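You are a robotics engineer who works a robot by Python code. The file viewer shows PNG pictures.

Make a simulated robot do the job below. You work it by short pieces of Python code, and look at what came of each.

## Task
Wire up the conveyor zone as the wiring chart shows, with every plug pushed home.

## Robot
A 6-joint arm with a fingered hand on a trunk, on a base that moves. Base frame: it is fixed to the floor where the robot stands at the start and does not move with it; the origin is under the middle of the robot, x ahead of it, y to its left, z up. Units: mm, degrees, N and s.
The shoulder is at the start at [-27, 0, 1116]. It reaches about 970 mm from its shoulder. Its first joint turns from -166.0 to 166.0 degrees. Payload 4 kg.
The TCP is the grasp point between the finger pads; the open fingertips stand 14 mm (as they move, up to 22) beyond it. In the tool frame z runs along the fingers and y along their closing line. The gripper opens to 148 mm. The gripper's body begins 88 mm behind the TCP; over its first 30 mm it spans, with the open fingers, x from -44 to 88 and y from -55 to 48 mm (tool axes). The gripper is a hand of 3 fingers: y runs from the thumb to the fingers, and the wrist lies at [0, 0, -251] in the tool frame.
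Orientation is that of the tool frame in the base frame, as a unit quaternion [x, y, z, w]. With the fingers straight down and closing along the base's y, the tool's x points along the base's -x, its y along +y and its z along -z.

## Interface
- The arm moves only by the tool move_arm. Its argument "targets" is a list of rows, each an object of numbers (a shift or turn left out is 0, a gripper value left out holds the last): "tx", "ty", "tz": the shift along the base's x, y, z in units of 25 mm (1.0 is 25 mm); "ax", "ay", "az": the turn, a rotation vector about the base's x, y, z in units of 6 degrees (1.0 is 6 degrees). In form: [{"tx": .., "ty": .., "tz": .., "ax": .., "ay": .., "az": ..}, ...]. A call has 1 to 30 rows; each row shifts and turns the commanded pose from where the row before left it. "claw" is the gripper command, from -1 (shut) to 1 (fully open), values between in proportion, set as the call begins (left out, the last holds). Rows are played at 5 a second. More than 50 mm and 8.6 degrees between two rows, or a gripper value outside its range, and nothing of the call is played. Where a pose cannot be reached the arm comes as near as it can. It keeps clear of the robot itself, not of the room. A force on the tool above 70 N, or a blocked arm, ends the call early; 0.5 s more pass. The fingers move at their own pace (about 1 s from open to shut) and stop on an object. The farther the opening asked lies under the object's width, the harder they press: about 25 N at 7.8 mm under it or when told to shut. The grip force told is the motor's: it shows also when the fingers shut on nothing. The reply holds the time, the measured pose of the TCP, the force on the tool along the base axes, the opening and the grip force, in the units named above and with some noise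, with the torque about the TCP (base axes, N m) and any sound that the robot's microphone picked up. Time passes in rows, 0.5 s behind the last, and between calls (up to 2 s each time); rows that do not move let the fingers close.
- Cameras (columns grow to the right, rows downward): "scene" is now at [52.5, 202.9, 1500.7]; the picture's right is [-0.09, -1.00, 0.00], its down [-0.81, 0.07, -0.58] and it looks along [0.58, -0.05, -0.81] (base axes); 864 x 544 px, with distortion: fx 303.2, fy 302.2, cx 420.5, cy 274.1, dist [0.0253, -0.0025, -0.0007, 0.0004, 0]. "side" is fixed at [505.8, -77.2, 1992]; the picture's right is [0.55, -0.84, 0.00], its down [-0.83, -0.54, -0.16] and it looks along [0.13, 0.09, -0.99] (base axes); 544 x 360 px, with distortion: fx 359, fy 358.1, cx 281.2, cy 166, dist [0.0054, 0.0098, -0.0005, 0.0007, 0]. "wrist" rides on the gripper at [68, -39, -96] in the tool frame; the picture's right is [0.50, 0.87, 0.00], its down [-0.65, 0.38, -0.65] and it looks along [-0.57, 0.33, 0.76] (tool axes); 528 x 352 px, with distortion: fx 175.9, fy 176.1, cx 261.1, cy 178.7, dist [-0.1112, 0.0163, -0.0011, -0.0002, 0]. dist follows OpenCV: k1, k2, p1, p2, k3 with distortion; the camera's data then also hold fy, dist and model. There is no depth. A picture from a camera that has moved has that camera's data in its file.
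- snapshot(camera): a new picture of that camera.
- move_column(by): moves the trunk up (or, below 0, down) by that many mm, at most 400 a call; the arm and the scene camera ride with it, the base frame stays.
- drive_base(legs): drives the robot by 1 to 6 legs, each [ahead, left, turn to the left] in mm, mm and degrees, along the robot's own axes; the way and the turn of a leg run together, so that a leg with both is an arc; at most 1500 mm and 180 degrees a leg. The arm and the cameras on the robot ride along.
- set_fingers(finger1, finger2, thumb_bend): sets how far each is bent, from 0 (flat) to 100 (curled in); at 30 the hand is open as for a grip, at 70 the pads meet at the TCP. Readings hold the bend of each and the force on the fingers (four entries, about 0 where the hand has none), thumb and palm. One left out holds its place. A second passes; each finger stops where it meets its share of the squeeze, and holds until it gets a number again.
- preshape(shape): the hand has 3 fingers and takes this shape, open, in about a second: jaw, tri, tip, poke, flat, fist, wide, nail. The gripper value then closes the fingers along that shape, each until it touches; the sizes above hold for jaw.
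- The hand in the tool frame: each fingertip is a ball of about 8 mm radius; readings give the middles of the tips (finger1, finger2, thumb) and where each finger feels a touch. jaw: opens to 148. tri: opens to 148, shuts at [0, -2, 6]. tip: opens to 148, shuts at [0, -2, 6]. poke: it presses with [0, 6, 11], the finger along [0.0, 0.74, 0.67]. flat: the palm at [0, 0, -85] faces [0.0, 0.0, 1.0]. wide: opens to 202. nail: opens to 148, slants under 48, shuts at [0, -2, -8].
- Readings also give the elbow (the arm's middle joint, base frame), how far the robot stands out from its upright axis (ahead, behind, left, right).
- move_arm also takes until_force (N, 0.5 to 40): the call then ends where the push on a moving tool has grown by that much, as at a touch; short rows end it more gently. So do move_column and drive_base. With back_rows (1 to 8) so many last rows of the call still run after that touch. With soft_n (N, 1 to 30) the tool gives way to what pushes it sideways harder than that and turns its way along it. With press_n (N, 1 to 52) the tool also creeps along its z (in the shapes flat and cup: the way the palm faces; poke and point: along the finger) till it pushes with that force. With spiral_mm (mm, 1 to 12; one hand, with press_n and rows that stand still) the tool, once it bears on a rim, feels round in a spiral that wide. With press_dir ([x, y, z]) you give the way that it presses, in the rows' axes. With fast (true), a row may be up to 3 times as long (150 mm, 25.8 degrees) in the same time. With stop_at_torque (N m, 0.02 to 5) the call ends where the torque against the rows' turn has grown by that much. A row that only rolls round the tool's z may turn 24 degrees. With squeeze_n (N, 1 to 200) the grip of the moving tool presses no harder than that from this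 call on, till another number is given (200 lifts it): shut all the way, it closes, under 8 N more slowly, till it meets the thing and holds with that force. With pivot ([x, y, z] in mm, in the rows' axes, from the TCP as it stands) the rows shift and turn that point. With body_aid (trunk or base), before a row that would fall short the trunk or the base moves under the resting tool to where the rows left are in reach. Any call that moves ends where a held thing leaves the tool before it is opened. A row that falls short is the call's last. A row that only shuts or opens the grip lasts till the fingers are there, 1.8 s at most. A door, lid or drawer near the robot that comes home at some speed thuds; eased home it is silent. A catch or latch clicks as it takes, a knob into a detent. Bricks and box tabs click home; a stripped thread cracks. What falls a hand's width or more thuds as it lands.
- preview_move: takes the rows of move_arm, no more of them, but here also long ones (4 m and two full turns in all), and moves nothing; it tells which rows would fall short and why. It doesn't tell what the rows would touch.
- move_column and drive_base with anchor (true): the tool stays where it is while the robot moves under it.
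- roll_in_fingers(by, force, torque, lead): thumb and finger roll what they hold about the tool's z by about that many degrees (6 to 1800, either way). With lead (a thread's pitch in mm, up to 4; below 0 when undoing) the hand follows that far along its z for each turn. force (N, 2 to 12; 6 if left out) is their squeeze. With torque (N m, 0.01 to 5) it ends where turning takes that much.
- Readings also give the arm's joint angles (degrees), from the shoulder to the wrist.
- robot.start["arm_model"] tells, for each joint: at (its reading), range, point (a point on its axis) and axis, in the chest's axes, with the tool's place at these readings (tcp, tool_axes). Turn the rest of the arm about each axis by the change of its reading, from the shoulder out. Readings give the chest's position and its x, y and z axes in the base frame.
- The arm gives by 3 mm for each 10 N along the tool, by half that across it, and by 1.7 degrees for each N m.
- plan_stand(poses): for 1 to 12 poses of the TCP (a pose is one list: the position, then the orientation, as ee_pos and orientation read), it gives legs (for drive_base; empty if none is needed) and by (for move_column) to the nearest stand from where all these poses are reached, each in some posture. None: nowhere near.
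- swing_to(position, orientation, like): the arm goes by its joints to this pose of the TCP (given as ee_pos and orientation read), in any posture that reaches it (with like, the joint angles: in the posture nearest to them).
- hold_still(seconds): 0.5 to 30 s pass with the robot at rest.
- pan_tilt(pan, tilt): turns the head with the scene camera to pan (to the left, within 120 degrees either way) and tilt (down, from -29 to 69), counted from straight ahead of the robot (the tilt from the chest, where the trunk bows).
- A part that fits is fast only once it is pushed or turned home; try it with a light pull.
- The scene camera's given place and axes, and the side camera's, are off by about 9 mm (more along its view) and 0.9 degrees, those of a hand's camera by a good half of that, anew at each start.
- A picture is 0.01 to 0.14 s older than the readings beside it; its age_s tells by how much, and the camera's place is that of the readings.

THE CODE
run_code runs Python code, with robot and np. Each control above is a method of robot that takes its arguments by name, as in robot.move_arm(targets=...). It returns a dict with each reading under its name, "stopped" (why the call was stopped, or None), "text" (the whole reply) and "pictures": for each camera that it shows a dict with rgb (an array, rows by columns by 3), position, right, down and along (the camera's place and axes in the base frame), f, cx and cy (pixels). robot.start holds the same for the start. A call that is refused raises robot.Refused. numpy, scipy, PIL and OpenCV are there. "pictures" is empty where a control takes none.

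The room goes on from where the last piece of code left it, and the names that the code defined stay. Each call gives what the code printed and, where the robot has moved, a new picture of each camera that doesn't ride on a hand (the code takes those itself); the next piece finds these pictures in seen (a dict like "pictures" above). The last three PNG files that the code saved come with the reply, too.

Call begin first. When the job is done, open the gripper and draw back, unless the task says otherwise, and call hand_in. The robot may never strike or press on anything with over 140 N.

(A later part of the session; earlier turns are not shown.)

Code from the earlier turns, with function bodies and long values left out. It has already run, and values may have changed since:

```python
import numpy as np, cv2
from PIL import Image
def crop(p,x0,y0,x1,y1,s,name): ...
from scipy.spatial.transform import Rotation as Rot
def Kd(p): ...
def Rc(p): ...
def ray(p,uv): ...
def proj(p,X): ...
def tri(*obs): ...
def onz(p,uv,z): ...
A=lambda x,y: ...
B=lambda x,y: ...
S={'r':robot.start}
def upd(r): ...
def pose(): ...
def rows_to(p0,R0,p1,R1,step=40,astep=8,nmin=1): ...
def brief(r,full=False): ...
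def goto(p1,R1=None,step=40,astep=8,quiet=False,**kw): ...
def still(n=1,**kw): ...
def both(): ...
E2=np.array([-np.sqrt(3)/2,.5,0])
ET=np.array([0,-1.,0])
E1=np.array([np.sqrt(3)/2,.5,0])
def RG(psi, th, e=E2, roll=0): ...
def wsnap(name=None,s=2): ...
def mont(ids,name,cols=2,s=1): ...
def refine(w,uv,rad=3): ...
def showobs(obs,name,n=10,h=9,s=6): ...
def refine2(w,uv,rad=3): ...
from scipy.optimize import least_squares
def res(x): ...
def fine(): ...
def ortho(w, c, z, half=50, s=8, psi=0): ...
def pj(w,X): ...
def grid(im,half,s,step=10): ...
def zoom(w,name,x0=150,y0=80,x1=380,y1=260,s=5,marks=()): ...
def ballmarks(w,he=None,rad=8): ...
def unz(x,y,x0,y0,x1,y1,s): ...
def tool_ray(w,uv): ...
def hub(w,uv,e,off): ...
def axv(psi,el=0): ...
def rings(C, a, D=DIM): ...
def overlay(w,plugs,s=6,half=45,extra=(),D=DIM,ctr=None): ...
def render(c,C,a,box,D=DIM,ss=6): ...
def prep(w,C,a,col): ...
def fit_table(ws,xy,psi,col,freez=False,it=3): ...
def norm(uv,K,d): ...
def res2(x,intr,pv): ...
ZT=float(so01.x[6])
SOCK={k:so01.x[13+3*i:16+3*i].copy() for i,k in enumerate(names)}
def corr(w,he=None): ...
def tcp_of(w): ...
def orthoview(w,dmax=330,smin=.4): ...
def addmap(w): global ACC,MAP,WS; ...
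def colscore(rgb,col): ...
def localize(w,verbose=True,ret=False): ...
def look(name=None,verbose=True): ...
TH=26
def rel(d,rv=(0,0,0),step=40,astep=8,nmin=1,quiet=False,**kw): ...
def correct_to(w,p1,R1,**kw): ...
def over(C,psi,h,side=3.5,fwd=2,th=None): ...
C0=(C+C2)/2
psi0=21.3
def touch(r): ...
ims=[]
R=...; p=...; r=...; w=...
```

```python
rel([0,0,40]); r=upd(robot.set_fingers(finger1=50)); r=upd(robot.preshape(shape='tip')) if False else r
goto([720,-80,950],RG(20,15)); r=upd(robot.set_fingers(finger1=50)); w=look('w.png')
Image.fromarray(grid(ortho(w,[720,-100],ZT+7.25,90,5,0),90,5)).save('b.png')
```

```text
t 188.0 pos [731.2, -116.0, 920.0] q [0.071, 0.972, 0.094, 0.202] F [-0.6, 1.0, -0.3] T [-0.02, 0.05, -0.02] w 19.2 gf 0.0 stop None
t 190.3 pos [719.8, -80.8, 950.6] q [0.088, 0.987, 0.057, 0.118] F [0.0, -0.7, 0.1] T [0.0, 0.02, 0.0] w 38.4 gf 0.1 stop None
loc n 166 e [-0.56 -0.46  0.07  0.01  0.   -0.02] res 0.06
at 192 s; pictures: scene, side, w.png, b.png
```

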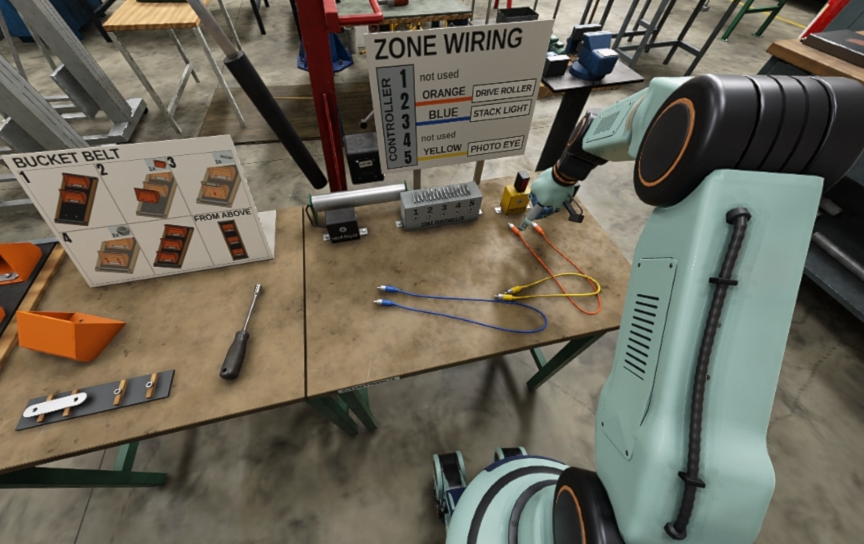

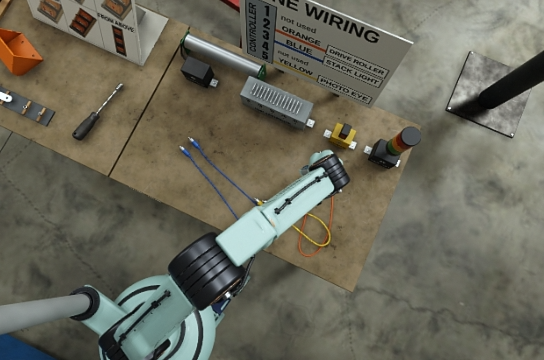

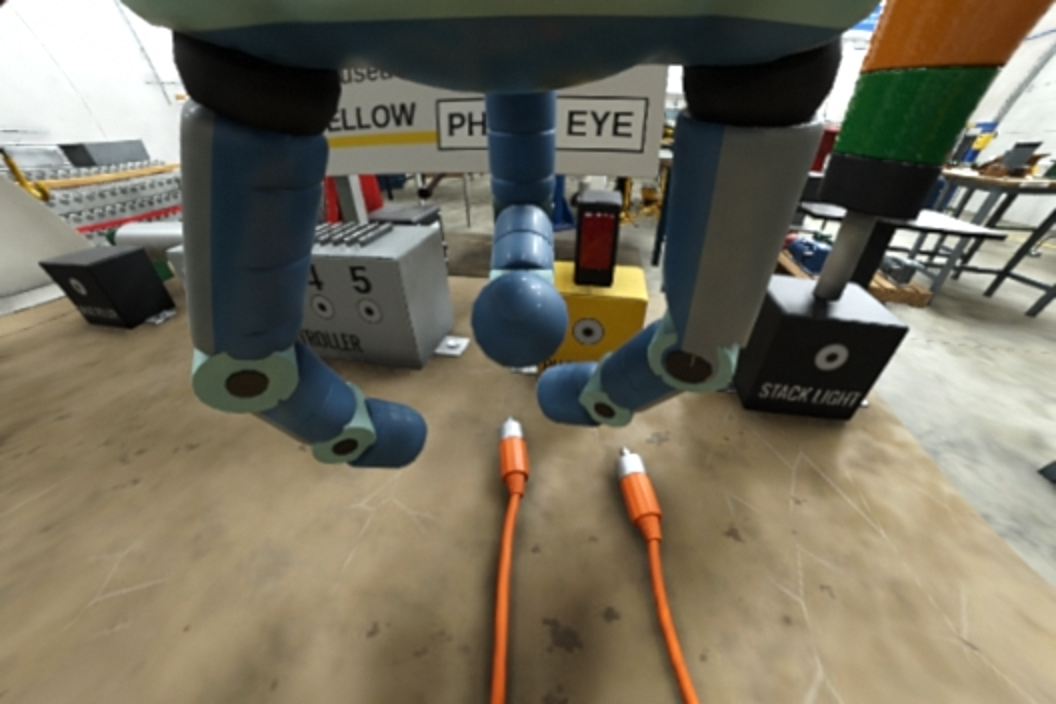

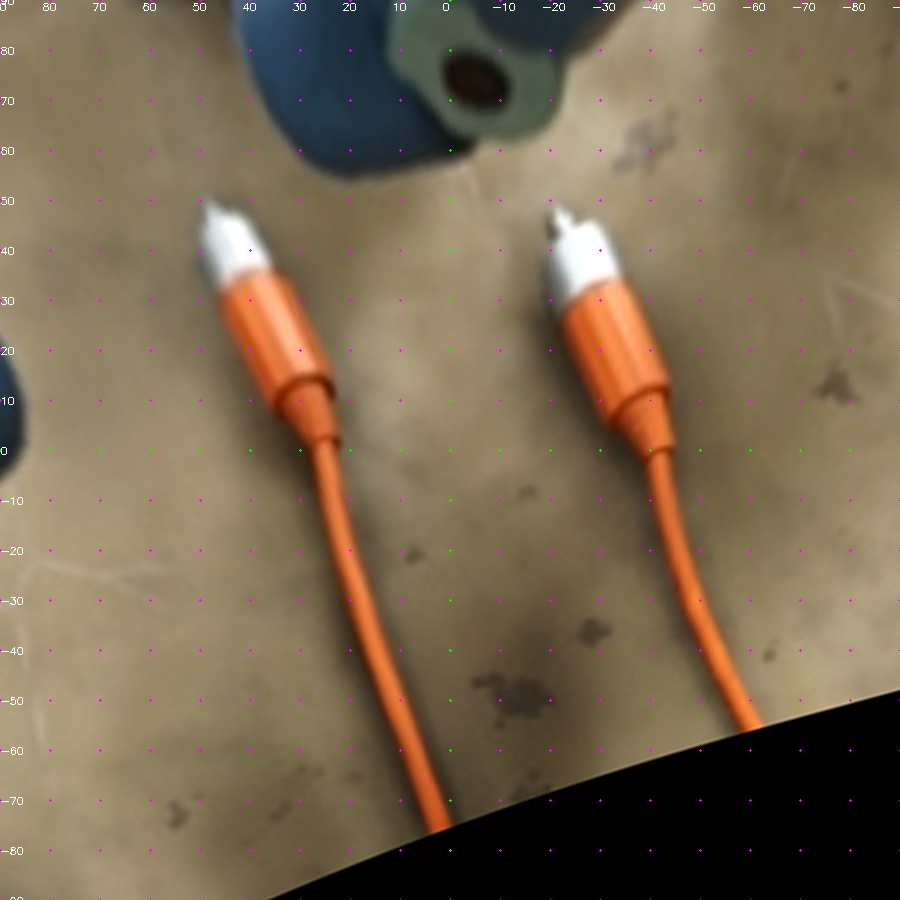

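```python
C0,psi0,e=fit_table([w],[740,-66],22,'orange');print(C0,psi0,e)
def prep_hand(claw=-0.92):
    r=upd(robot.preshape(shape='tip')); r=upd(robot.hold_still(seconds=1))
    r=still(6,claw=claw);print(r['bend'],r['fingertips'])
    r=upd(robot.set_fingers(finger1=56))
    for i in range(2): r=upd(robot.set_fingers(finger2=100))
    r=upd(robot.set_fingers(finger1=61)); print(r['bend'],r['fingertips'])
goto([660,-80,1000],RG(20,TH)); prep_hand()
```

```text
[739.88  -66.149 868.278] 26.047302082161977 0.1431748598052627
t 192.6 pos [660.9, -80.5, 1000.1] q [0.085, 0.971, 0.092, 0.202] F [-0.2, 0.6, 0.2] T [0.01, 0.02, 0.02] w 38.7 gf 0.1 stop None
[69.0, 69.0, 69.0] [[8.6, 4.6, 5.7], [-9.1, 4.5, 6.6], [-0.8, -11.5, 6.3]]
[61.0, 100.0, 70.0] [[22.4, 13.3, 5.9], [17.7, -9.9, -44.7], [-0.8, -11.5, 6.3]]
at 203 s; pictures: scene, side
```

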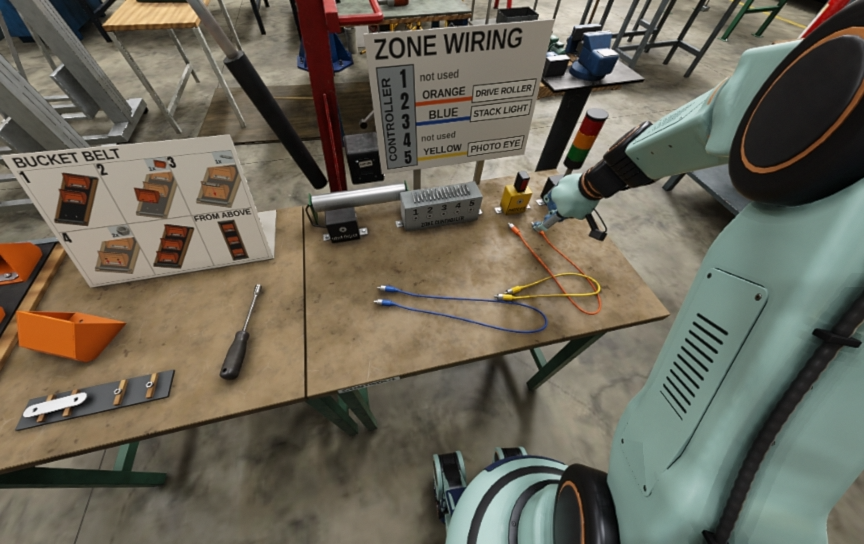

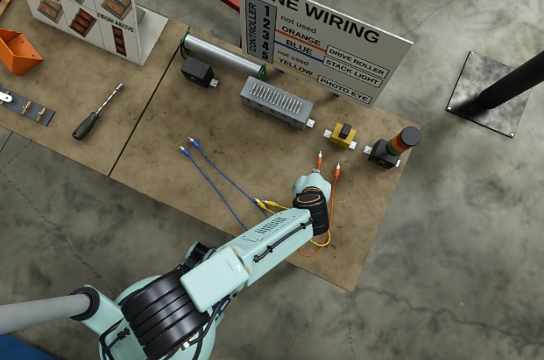

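```python
PT=-E2*7+np.array([0,0,6.])
def descend(C0,psi0,col,fwd=0):
    r=upd(robot.set_fingers(finger1=59))
    goto(*over(C0,psi0,45,side=7.5,fwd=fwd),quiet=True); w=look(verbose=False)
    C,psi,e=fit_table([w],C0,psi0,col);print('fit',C,psi,round(e,2))
    correct_to(w,*over(C,psi,16,side=7.5,fwd=fwd),step=10,quiet=True); w=look(verbose=False)
    correct_to(w,*over(C,psi,6,side=7.5,fwd=fwd),step=4,quiet=True); 
    r=upd(robot.set_fingers(finger1=62)); w=look(verbose=False)
    correct_to(w,*over(C,psi,3.5,side=4,fwd=fwd),step=2,quiet=True)
    r=upd(robot.set_fingers(finger1=64.5)); 
    r=rel([0,0,-6],step=1,until_force=1.5); print(r['finger forces'],touch(r))
    w=look(); p,R=tcp_of(w); print(p+R.apply(w['tips']))
    return C,psi,w
C0,psi0,w=descend(C0,psi0,'orange')
def ov(w,C,a,s=5,half=45):
    p,R=tcp_of(w); return overlay(w,[(C,a)],s,half,[p+R.apply(w['tips'])])
ims=[ov(w,C0,axv(psi0))]
for b in [67,68.5,70,70,70]:
    r=upd(robot.set_fingers(finger1=b)); brief(r,True); print(touch(r))
    w=look(verbose=False); ims.append(ov(w,C0,axv(psi0)))
Image.fromarray(np.vstack([np.hstack(ims[:3]),np.hstack(ims[3:])])).save('a.png')
```

```text
fit [740.238 -66.096 868.278] 26.507894231690813 0.16
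t 212.7 pos [745.1, -66.4, 878.0] q [0.031, 0.974, 0.108, 0.197] F [0.3, 0.9, 3.0] T [0.02, 0.03, -0.01] w 11.4 gf 2.2 stop stopped in row 5: the force on the tool changed by as much as was asked; the commanded pose now lies on the row's line, as far along as the tool got
[2.5, 0.0, 0.1, 0.1, 2.0, 0.0] ['touch: [[15.1, 4.0, 11.7], -, [4.0, -6.6, 9.4]]']
loc n 66 e [ 0.88  0.29 -0.67  0.03 -0.02 -0.07] res 0.13
[[727.9   -55.555 869.279]
 [711.487 -84.574 909.836]
 [747.164 -77.286 870.534]]
t 214.2 pos [745.5, -65.9, 879.9] q [0.031, 0.974, 0.108, 0.198] F [0.4, 2.2, 3.2] T [0.01, -0.01, -0.03] w 9.5 gf 6.6 stop None
   bend [66.0, 100.0, 34.0] ff [6.9, 0.0, 0.0, 0.0, 6.8, 0.0] tips [[12.0, 6.0, 6.7], [17.7, -9.9, -44.7], [0.0, -14.7, 8.1]] J [17.8, 42.6, 0.0, 85.4, 41.2, 31.6, -136.7]
['touch: [[9.7, 0.9, 8.2], -, [3.1, -10.8, 9.2]]']
t 216.0 pos [744.5, -67.1, 880.1] q [0.03, 0.974, 0.107, 0.197] F [0.0, 0.9, 3.7] T [0.02, -0.04, -0.05] w 10.6 gf 3.7 stop None
   bend [66.0, 100.0, 34.0] ff [4.1, 0.1, 0.1, 0.0, 2.6, 0.0] tips [[11.6, 9.5, 7.1], [17.7, -9.9, -44.7], [0.7, -13.6, 7.4]] J [17.8, 42.6, 0.0, 85.4, 41.2, 31.6, -136.8]
['touch: [[10.5, 3.7, 7.2], -, [3.3, -8.5, 7.5]]']
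t 217.4 pos [744.4, -66.5, 879.7] q [0.03, 0.974, 0.107, 0.197] F [-1.0, -0.2, 4.5] T [0.0, 0.05, 0.04] w 9.1 gf 7.2 stop None
   bend [67.0, 100.0, 34.0] ff [7.5, 0.0, 0.0, 0.1, 7.6, 0.0] tips [[11.1, 6.0, 6.7], [17.7, -9.9, -44.7], [-0.2, -15.7, 8.0]] J [17.9, 42.6, 0.0, 85.4, 41.1, 31.6, -136.8]
['touch: [[8.3, 1.6, 8.7], -, [2.8, -11.3, 8.7]]']
t 219.2 pos [744.7, -66.1, 879.6] q [0.03, 0.974, 0.108, 0.197] F [0.9, 1.5, 4.5] T [0.0, 0.0, -0.02] w 8.9 gf 4.9 stop None
   bend [69.0, 100.0, 34.0] ff [6.5, 0.0, 0.0, 0.0, 3.6, 0.1] tips [[6.9, 8.5, 5.9], [17.7, -9.9, -44.7], [-0.2, -15.7, 8.0]] J [17.8, 42.6, 0.0, 85.4, 41.1, 31.6, -136.7]
['touch: [[5.4, 2.1, 8.7], -, [2.5, -9.5, 8.8]]']
t 220.7 pos [744.5, -67.0, 880.4] q [0.03, 0.974, 0.107, 0.197] F [-0.2, -0.6, 3.4] T [-0.02, 0.01, 0.0] w 9.4 gf 4.9 stop None
   bend [67.0, 100.0, 34.0] ff [4.5, 0.1, 0.1, 0.1, 5.0, 0.1] tips [[9.3, 8.9, 8.4], [17.7, -9.9, -44.7], [-0.3, -13.3, 6.6]] J [17.9, 42.6, 0.0, 85.4, 41.1, 31.6, -136.8]
['touch: [[8.3, 2.9, 8.9], -, [2.5, -9.5, 9.6]]']
at 221 s; pictures: scene, side, a.png
```

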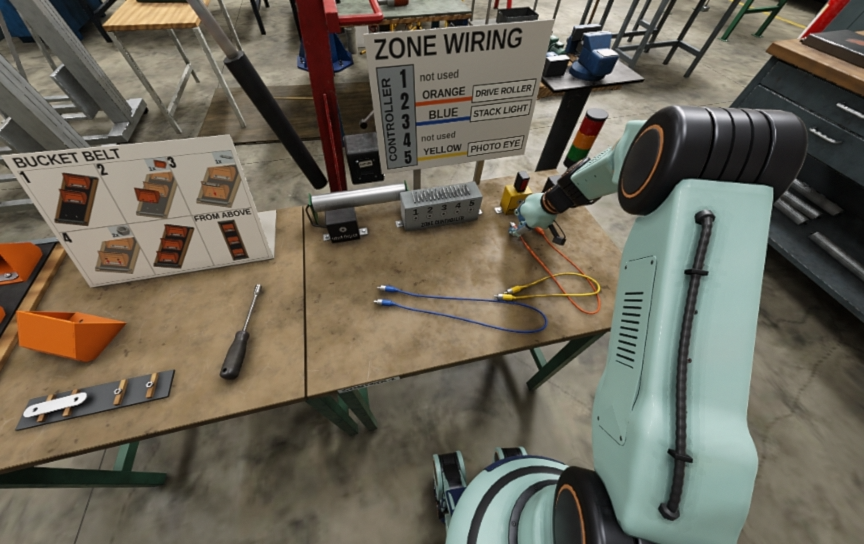

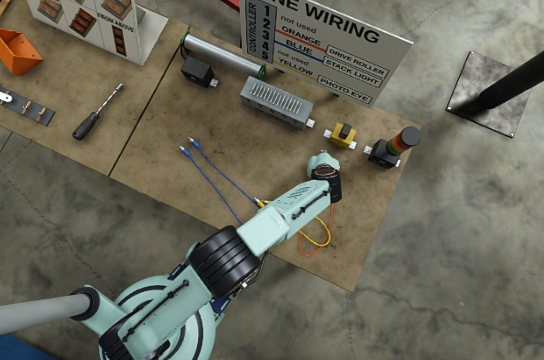

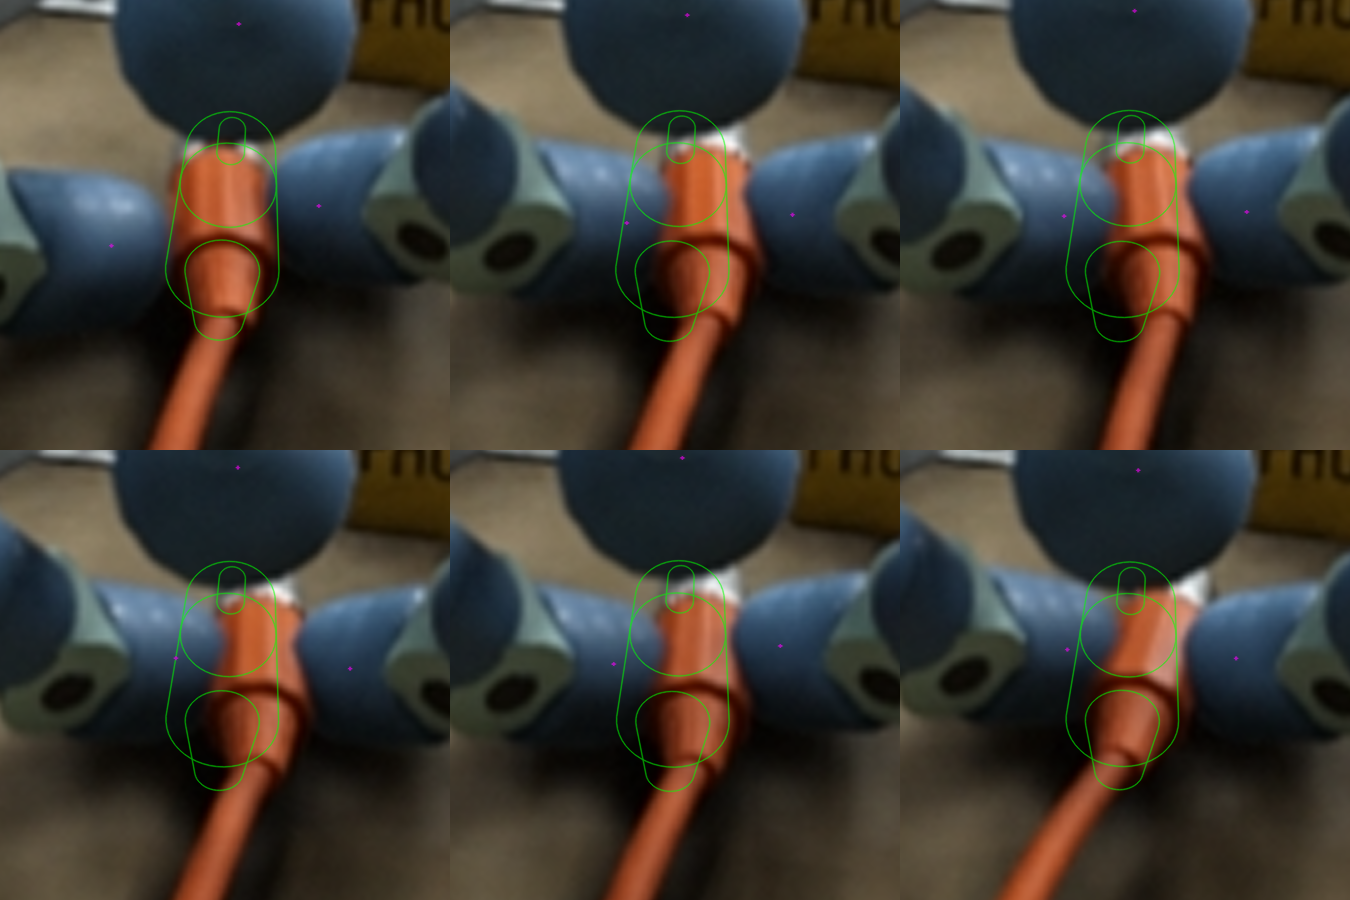

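```python
def fr(r): print(r['time_s'],'F',r['contact_force'],'ff',r['finger forces'],r['fingertips'][0],r['fingertips'][2],r['stopped'])
ims=[]
rel([0,0,3],step=2)
for i in range(3): r=upd(robot.hold_still(seconds=0.5)); fr(r)
def plain(w,s=5,half=45,ctr=(263,150)):
    m=np.array(ctr,float);M=np.array([[-s,0,(half+m[0])*s],[0,-s,(half+m[1])*s]]); return cv2.warpAffine(w['rgb'],M,(2*half*s,2*half*s),flags=cv2.INTER_CUBIC)
ims.append(plain(wsnap()))
rel([0,0,20],step=5)
for i in range(5): w=wsnap(); fr(S['r']); ims.append(plain(w))
Image.fromarray(np.vstack([np.hstack(ims[:3]),np.hstack(ims[3:])])).save('a.png')
```

```text
t 222.2 pos [743.7, -67.0, 880.5] q [0.03, 0.974, 0.108, 0.197] F [-0.2, 0.0, 0.0] T [0.0, -0.01, 0.02] w 9.7 gf 4.2 stop None
222.7 F [-0.5, -0.6, 0.2] ff [3.2, 0.0, 0.0, 0.0, 3.3, 0.0] [9.3, 8.9, 8.4] [-0.3, -13.3, 6.6] None
223.2 F [0.3, 0.4, -0.9] ff [3.1, 0.1, 0.0, 0.1, 3.4, 0.0] [9.3, 8.9, 8.4] [-0.3, -13.3, 6.6] None
223.7 F [-0.6, 0.1, 0.1] ff [3.1, 0.1, 0.1, 0.0, 3.3, 0.1] [9.3, 8.9, 8.4] [-0.3, -13.3, 6.6] None
t 225.5 pos [744.0, -66.8, 903.0] q [0.031, 0.974, 0.108, 0.197] F [-0.7, -0.2, -0.7] T [0.01, 0.0, 0.0] w 9.7 gf 3.2 stop None
226.0 F [-0.2, 0.1, -0.5] ff [3.1, 0.0, 0.1, 0.0, 3.3, 0.0] [9.3, 8.9, 8.4] [-0.3, -13.3, 6.6] None
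226.5 F [-0.9, -0.5, -0.4] ff [3.1, 0.0, 0.0, 0.1, 3.3, 0.0] [9.3, 8.9, 8.4] [-0.3, -13.3, 6.6] None
227.0 F [0.6, 0.6, -0.1] ff [3.1, 0.1, 0.0, 0.0, 3.3, 0.0] [9.3, 8.9, 8.4] [-0.3, -13.3, 6.6] None
227.5 F [-0.3, 0.5, -0.6] ff [3.2, 0.1, 0.0, 0.0, 3.2, 0.0] [9.3, 8.9, 8.4] [-0.3, -13.3, 6.6] None
228.0 F [-0.1, -0.8, -0.6] ff [3.1, 0.0, 0.1, 0.0, 3.2, 0.0] [9.3, 8.9, 8.4] [-0.3, -13.3, 6.6] None
at 228 s; pictures: scene, side, a.png
```

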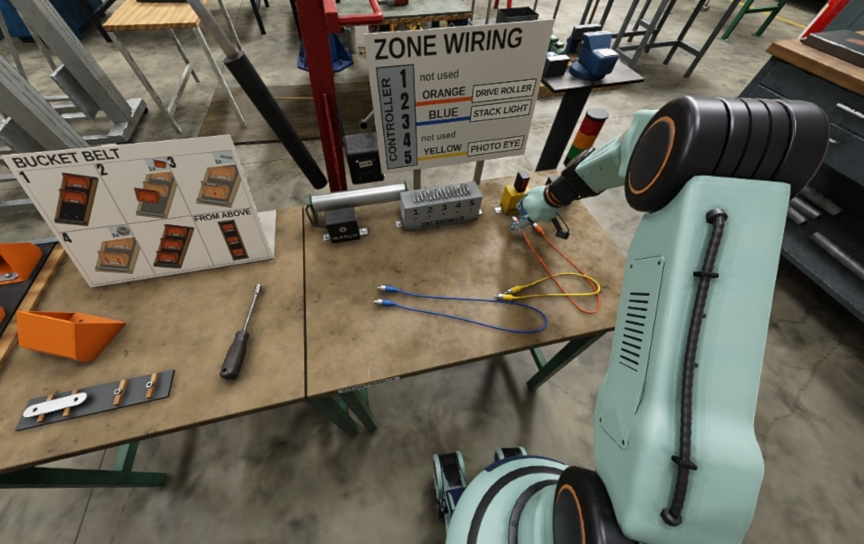

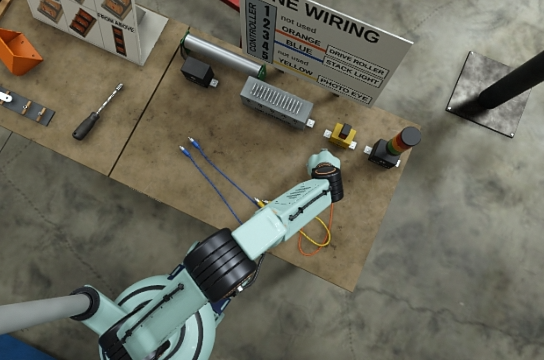

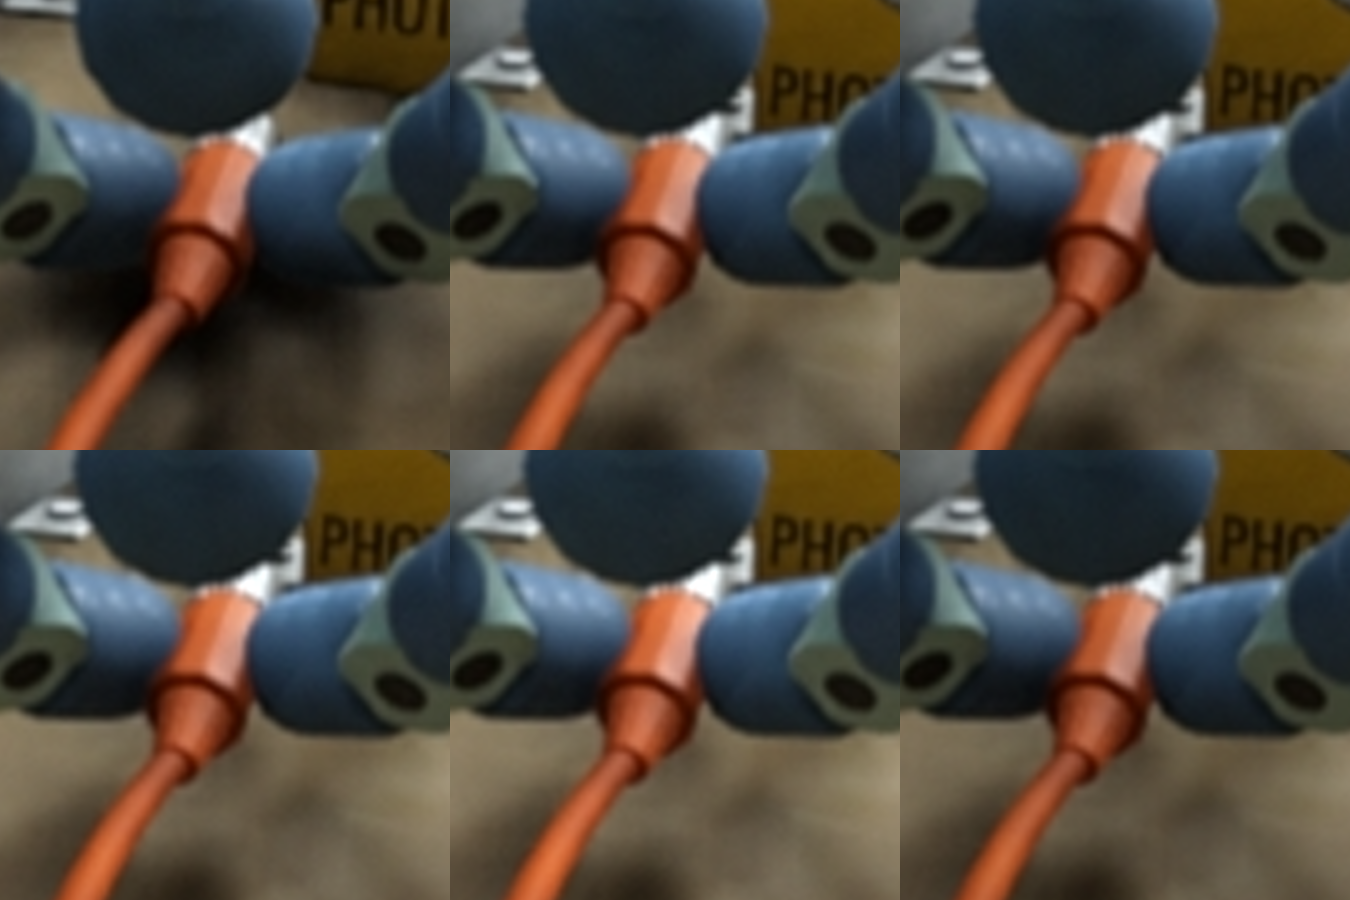

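```python
def at(P,psi,th=None):
    R=RG(psi,TH if th is None else th); return np.array(P,float)-R.apply(PT),R
r=goto(*at([715,0,905],50),step=12,astep=4); fr(r)
r=goto(*at([690,110,910],70),step=14,astep=4); fr(r)
w=look('w.png'); Image.fromarray(plain(w,8)).save('a.png')
```

```text
t 229.8 pos [717.5, 3.1, 911.3] q [-0.168, 0.959, 0.145, 0.174] F [-0.1, 0.1, -0.1] T [0.02, 0.0, -0.04] w 9.6 gf 2.9 stop None
229.8 F [-0.1, 0.1, -0.1] ff [3.0, 0.0, 0.0, 0.0, 3.3, 0.0] [9.3, 8.9, 8.4] [-0.3, -13.3, 6.6] None
t 232.1 pos [691.8, 113.2, 919.3] q [-0.334, 0.916, 0.168, 0.143] F [-0.1, -0.2, 0.9] T [-0.01, 0.0, -0.01] w 9.6 gf 3.5 stop None
232.1 F [-0.1, -0.2, 0.9] ff [3.1, 0.0, 0.0, 0.0, 3.2, 0.0] [9.3, 8.9, 8.4] [-0.3, -13.3, 6.6] None
loc n 184 e [-0.11  0.07 -0.39  0.07  0.02 -0.18] res 0.13
at 233 s; pictures: scene, side, w.png, a.png
```

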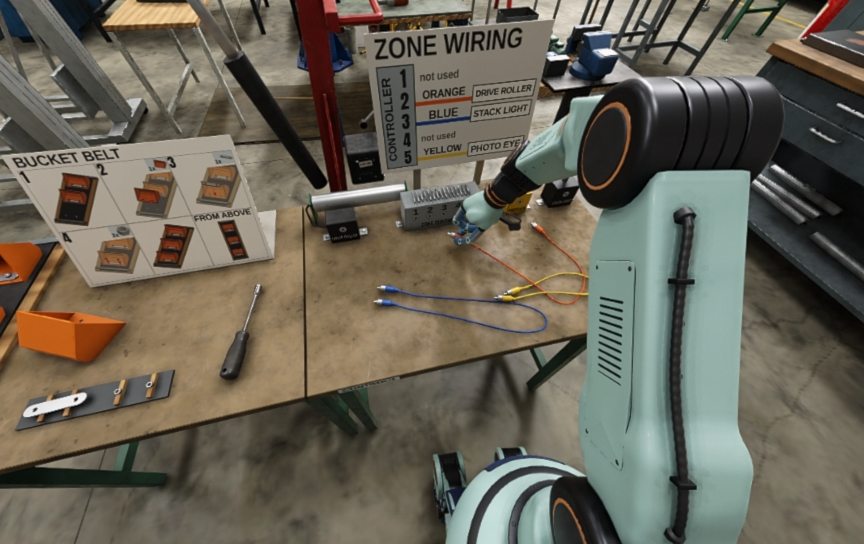

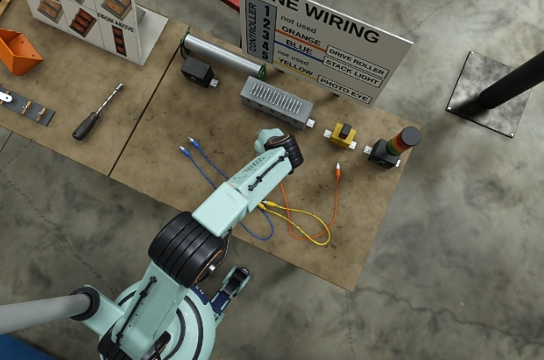

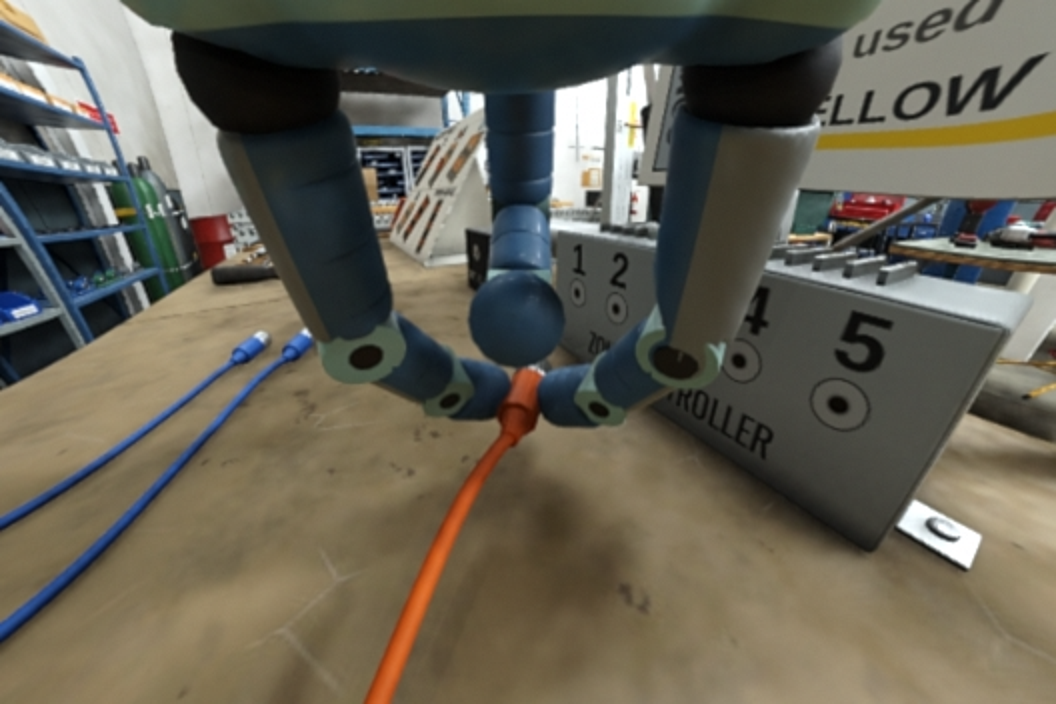

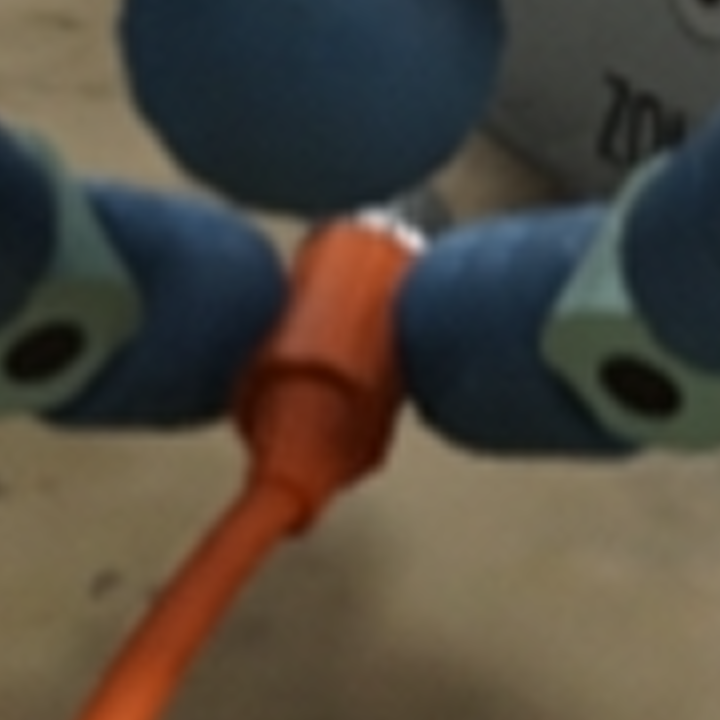

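```python
r=goto(*at([660,270,910],75),step=14,astep=4); fr(r)
r=goto(*at([650,400,910],70),step=14,astep=4); fr(r)
AX=8.15; N=axv(AX); LAT=axv(AX+90); UP=np.array([0,0,1.])
r=goto(*at(SOCK['roller']-N*65,AX+10),step=10,astep=4); fr(r)
w=look('w.png'); Image.fromarray(plain(w,12,40)).save('a.png')
```

```text
t 235.7 pos [659.2, 273.2, 919.2] q [-0.373, 0.9, 0.179, 0.136] F [0.0, 0.0, 0.5] T [-0.01, 0.01, 0.0] w 9.2 gf 3.2 stop None
235.7 F [0.0, 0.0, 0.5] ff [3.1, 0.1, 0.0, 0.0, 3.2, 0.0] [8.1, 9.7, 8.6] [-0.3, -13.3, 6.6] None
t 238.5 pos [652.7, 400.7, 919.1] q [-0.335, 0.915, 0.172, 0.144] F [0.5, -0.6, 1.1] T [-0.03, -0.01, 0.01] w 1.7 gf 0.0 stop stopped in row 10: the held thing left the tool; the commanded pose is now the measured one
238.5 F [0.5, -0.6, 1.1] ff [0.1, 0.0, 0.0, 0.0, 0.0, 0.0] [1.6, 6.0, 4.1] [0.4, -10.4, 5.1] stopped in row 10: the held thing left the tool; the commanded pose is now the measured one
t 241.7 pos [678.8, 410.4, 919.0] q [0.1, 0.969, 0.093, 0.204] F [0.6, 0.0, -0.4] T [-0.02, 0.01, 0.01] w 1.6 gf 0.0 stop None
241.7 F [0.6, 0.0, -0.4] ff [0.1, 0.0, 0.1, 0.0, 0.0, 0.0] [1.6, 6.0, 4.1] [0.4, -10.4, 5.1] None
loc n 150 e [ 0.38  1.06 -0.58 -0.   -0.03 -0.1 ] res 0.12
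at 242 s; pictures: scene, side, w.png, a.png
```

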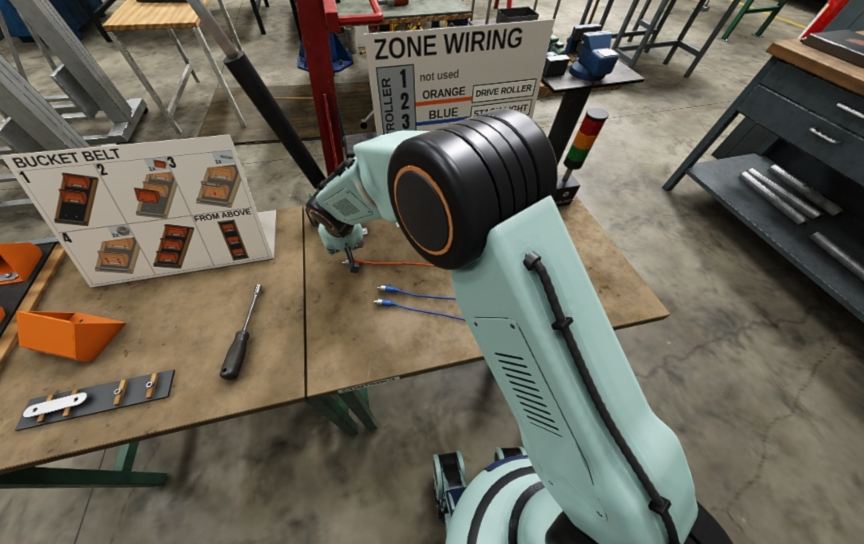

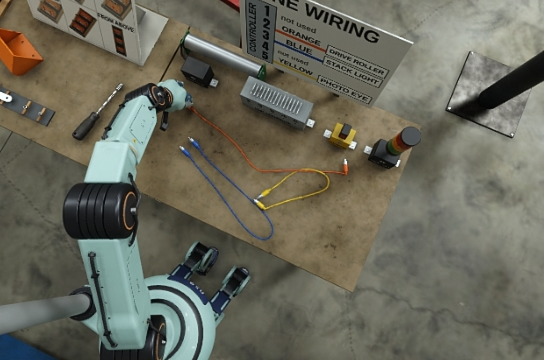

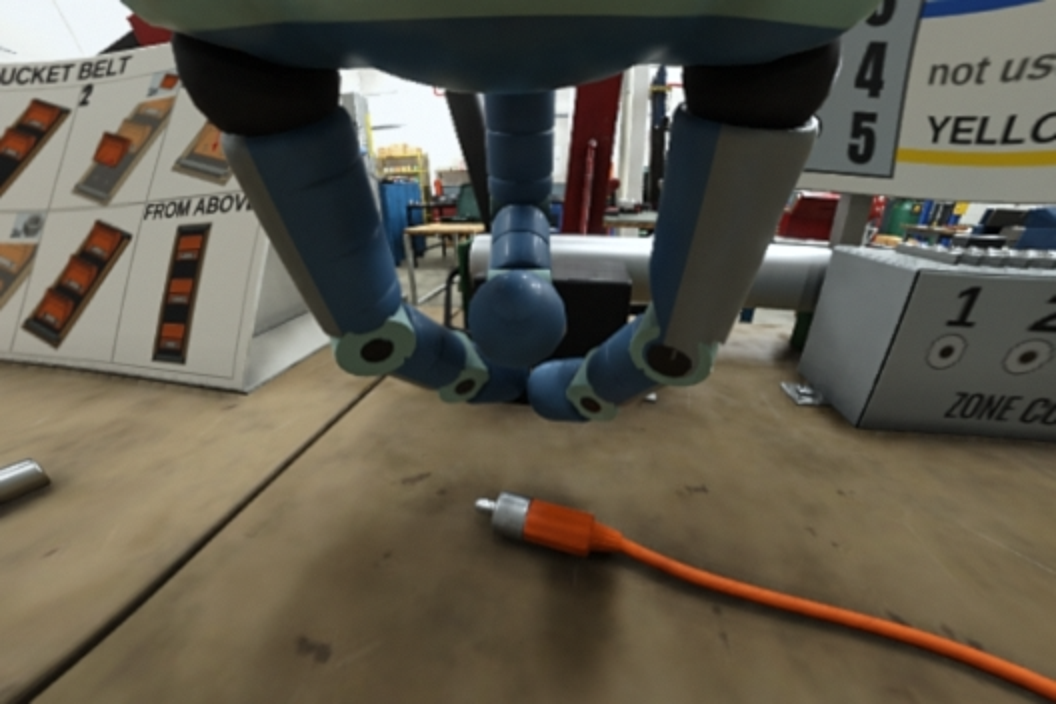

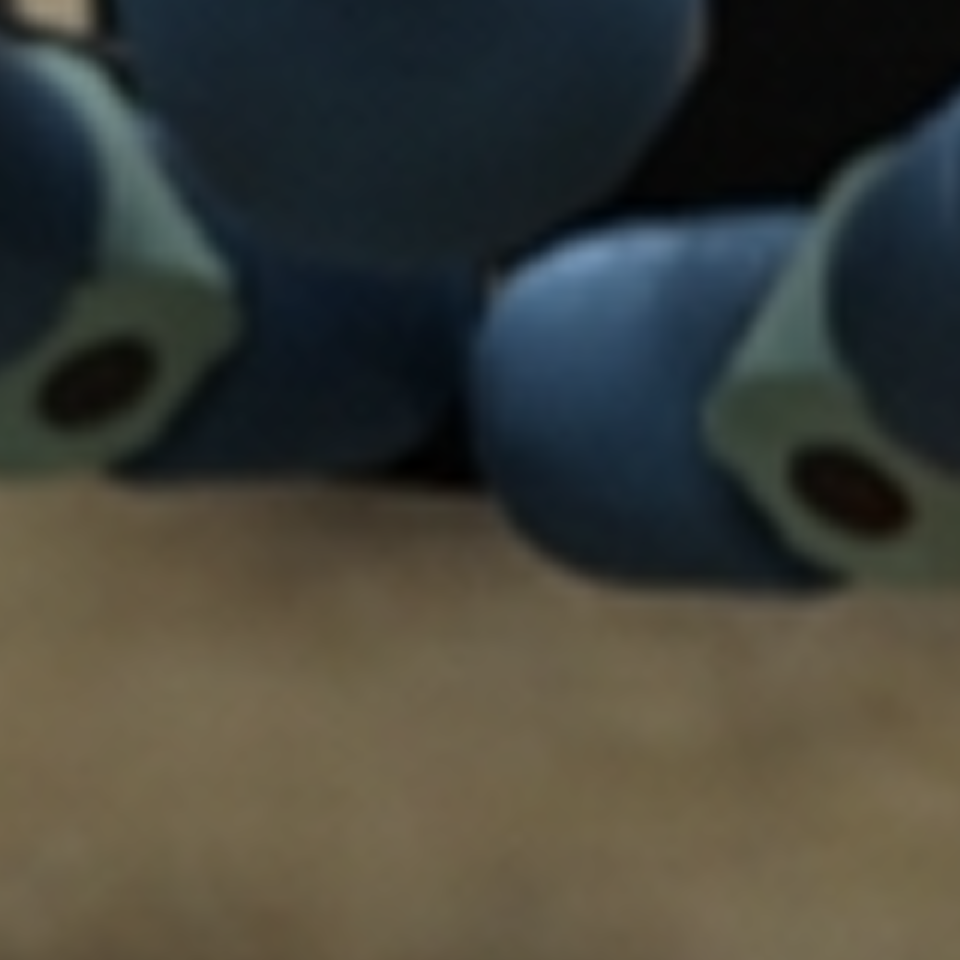

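```python
r=upd(robot.hold_still(seconds=1)); brief(r,True)
r=upd(robot.set_fingers(finger1=70)); brief(r,True)
r=upd(robot.set_fingers(finger1=60)); brief(r,True)
Image.fromarray(grid(ortho(w,[640,370],ZT+7.25,60,6,0),60,6)).save('b.png')
s=robot.snapshot(camera='side')['pictures']['side']; crop(s,160,70,400,260,5,'a.png')
```

```text
t 243.2 pos [678.6, 410.4, 919.1] q [0.099, 0.969, 0.093, 0.204] F [0.7, 0.0, -0.1] T [-0.01, 0.01, 0.05] w 1.6 gf 0.0 stop None
   bend [72.0, 100.0, 70.0] ff [0.1, 0.1, 0.0, 0.0, 0.0, 0.0] tips [[1.6, 6.0, 4.1], [17.7, -9.9, -44.7], [0.4, -10.4, 5.1]] J [-33.7, 39.0, 0.0, 86.9, -26.2, 24.1, -24.0]
t 244.1 pos [678.6, 410.4, 919.1] q [0.099, 0.969, 0.093, 0.204] F [0.5, 0.8, -0.1] T [0.0, 0.0, 0.01] w 1.1 gf 0.0 stop None
   bend [70.0, 100.0, 70.0] ff [0.0, 0.0, 0.0, 0.1, 0.0, 0.0] tips [[7.3, 4.0, 6.0], [17.7, -9.9, -44.7], [0.4, -10.4, 5.1]] J [-33.7, 39.0, 0.0, 86.9, -26.2, 24.1, -24.0]
t 245.1 pos [678.6, 410.4, 919.1] q [0.099, 0.969, 0.093, 0.204] F [-0.5, 1.1, -0.2] T [0.01, 0.01, 0.01] w 17.2 gf 0.1 stop None
   bend [61.0, 100.0, 70.0] ff [0.0, 0.0, 0.0, 0.0, 0.0, 0.0] tips [[22.2, 12.4, 5.9], [17.7, -9.9, -44.7], [0.4, -10.4, 5.1]] J [-33.7, 39.0, 0.0, 86.9, -26.2, 24.1, -24.0]
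at 245 s; pictures: scene, side, b.png, a.png
```

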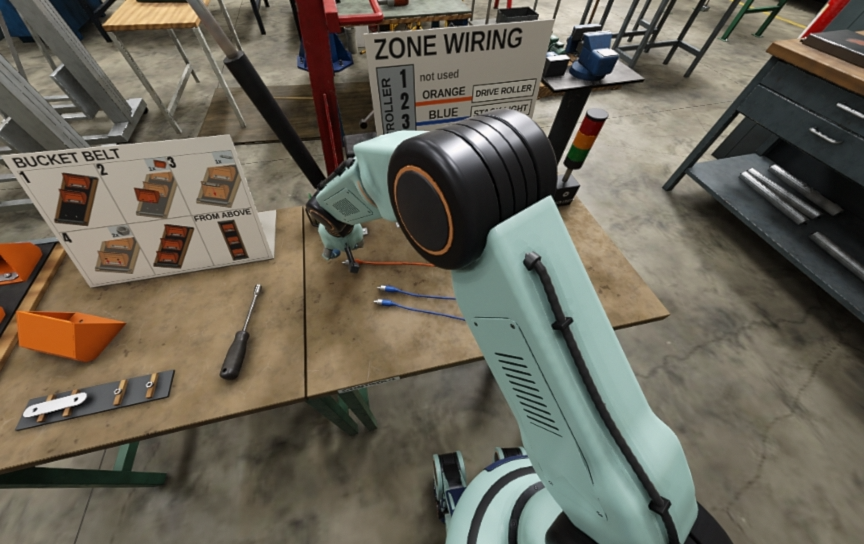

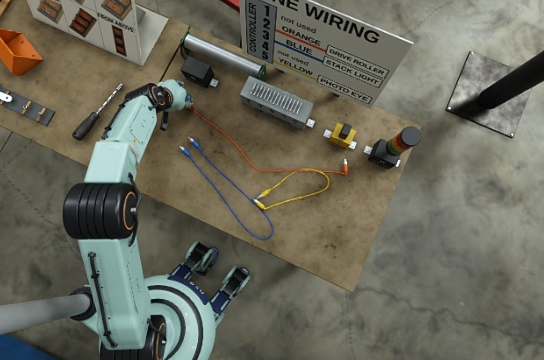

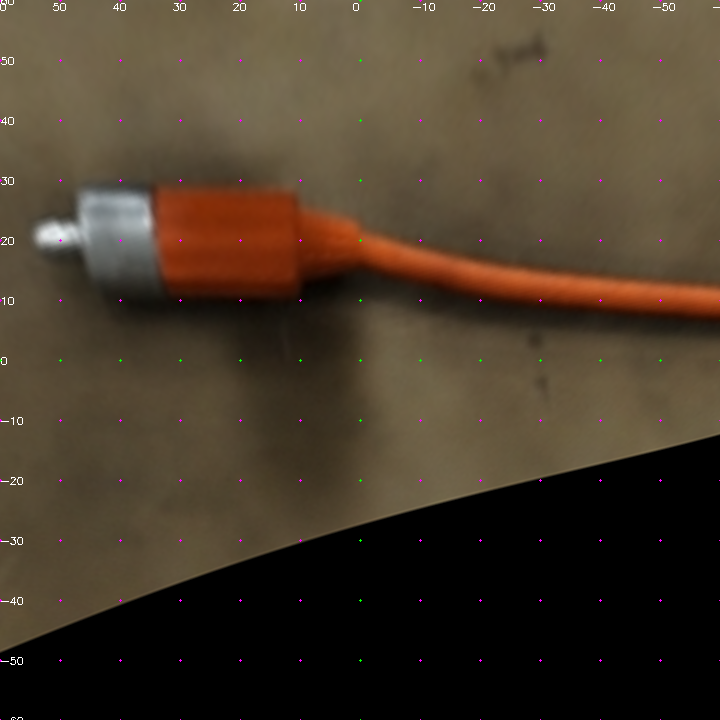

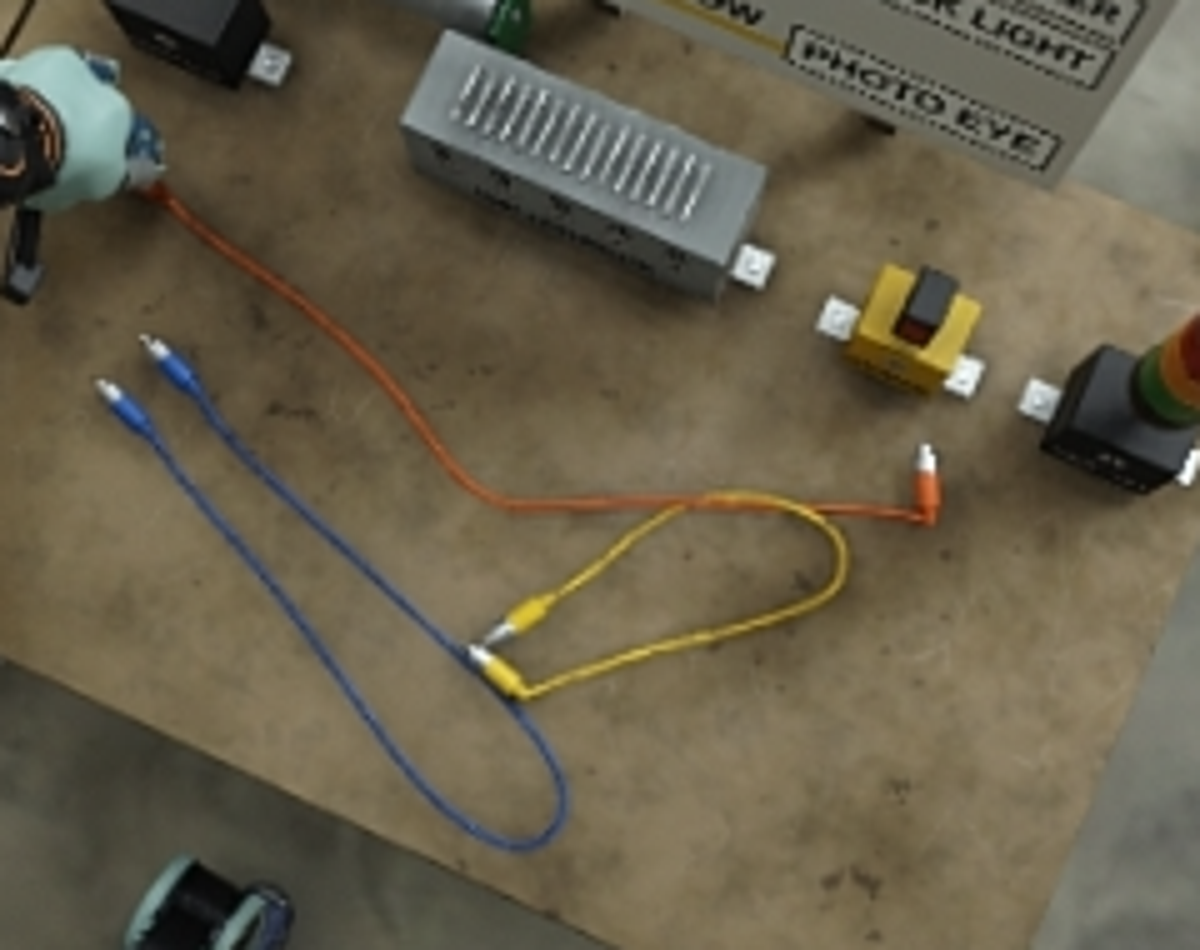

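```python
AM=robot.start['arm_model']
def fk(q,r=None):
    r=S['r'] if r is None else r
    R=Rot.identity();t=np.zeros(3)
    for i in range(7):
        a=np.array(AM['axis'][i])
        if not a.any(): continue
        Ri=Rot.from_rotvec(a/np.linalg.norm(a)*np.radians(q[i]-AM['at'][i])); pt=np.array(AM['point'][i])
        t=t+R.apply(pt-Ri.apply(pt)); R=R*Ri
    Rch=Rot.from_matrix(np.array(r['chest axes']).T)
    return np.array(r['chest position'])+Rch.apply(t+R.apply(AM['tcp'])),Rch*R*Rot.from_matrix(np.array(AM['tool_axes']).T)
def ik(p,R,q0,shift=(0,0,0)):
    idx=[0,1,3,4,5,6]
    def f(x):
        q=np.zeros(7);q[idx]=x;pp,RR=fk(q); return np.r_[pp+shift-p,np.degrees((RR*R.inv()).as_rotvec())*5]
    so=least_squares(f,np.array(q0,float)[idx]);q=np.zeros(7);q[idx]=so.x; return q,np.linalg.norm(so.fun)
print(fk(S['r']['joint angles'])[0],S['r']['ee_pos'])
C0,psi0,e=fit_table([w],[660,392],88,'orange');print(C0,psi0,e)
np.set_printoptions(precision=1)
for nm,e_ in [('f1',E1),('thumb',ET)]:
    q=[-10,30,0,110,0,-25,60 if nm=='f1' else -175]
    for k in ['s2','s3','s5','eye','stack']:
        q,er=ik(SOCK[k]-N*22,RG(AX,56,e_),q);print(nm,k,q,round(er,1))
    q=[-10,30,0,110,0,-25,60 if nm=='f1' else -175]
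    q,er=ik(SOCK['roller']-N*22,RG(AX,56,e_),q);print(nm,'roller',q,round(er,1))
    for t in np.linspace(0,1,5):
        q,er=ik((1-t)*(SOCK['roller']-N*60)+t*C0,RG(AX+t*(psi0-AX),56,e_),q);print('  ',t,q,round(er,1))
np.set_printoptions(precision=2)
```

```text
[678.258 410.897 917.275] [678.6, 410.4, 919.1]
[660.814 391.599 868.278] 89.04626266424015 0.2587271072255557
f1 s2 [-10.8  36.7   0.  112.3   5.4 -33.1  55.6] 0.0
f1 s3 [ -5.8  36.6   0.  112.3  -2.8 -32.9  60.3] 0.0
f1 s5 [  3.9  37.4   0.  110.2 -19.2 -32.6  70. ] 0.0
f1 eye [ 20.   42.3   0.   98.8 -50.3 -32.7  91.3] 0.0
f1 stack [ 32.2  52.    0.   77.6 -79.8 -35.7 116.2] 0.0
f1 roller [-37.6  44.1   0.   97.4  53.3 -34.1  24.9] 0.0
   0.0 [-39.7  41.3   0.  104.7  51.1 -37.9  29.8] 0.0
   0.25 [-31.3  39.8   0.  110.4   8.2 -33.6  51.1] 0.0
   0.5 [-22.4  41.2   0.  108.4 -36.4 -34.8  73.1] 0.0
   0.75 [-15.7  45.5   0.   99.1 -75.3 -41.7  91.8] 0.0
   1.0 [ -12.1   52.5    0.    83.9 -103.5  -54.4  103.9] 0.0
thumb s2 [ -10.8   36.7    0.   112.3    5.4  -33.1 -184.4] 0.0
thumb s3 [  -5.8   36.6    0.   112.3   -2.8  -33.  -179.7] 0.0
thumb s5 [   3.9   37.4    0.   110.2  -19.2  -32.6 -170. ] 0.0
thumb eye [  20.    42.3    0.    98.8  -50.3  -32.7 -148.8] 0.0
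thumb stack [  32.2   52.     0.    77.6  -79.7  -35.7 -123.8] 0.0
thumb roller [ -37.6   44.1    0.    97.4   53.3  -34.2 -215. ] 0.0
   0.0 [ -39.7   41.3    0.   104.7   51.1  -38.  -210.2] 0.0
   0.25 [ -31.3   39.8    0.   110.5    8.2  -33.6 -188.8] 0.0
   0.5 [ -22.4   41.2    0.   108.4  -36.4  -34.8 -167. ] 0.0
   0.75 [ -15.6   45.5    0.    99.1  -75.2  -41.7 -148.2] 0.0
   1.0 [ -12.1   52.5    0.    83.9 -103.5  -54.4 -136.2] 0.0
at 245 s; pictures: none, as the robot has not moved
```

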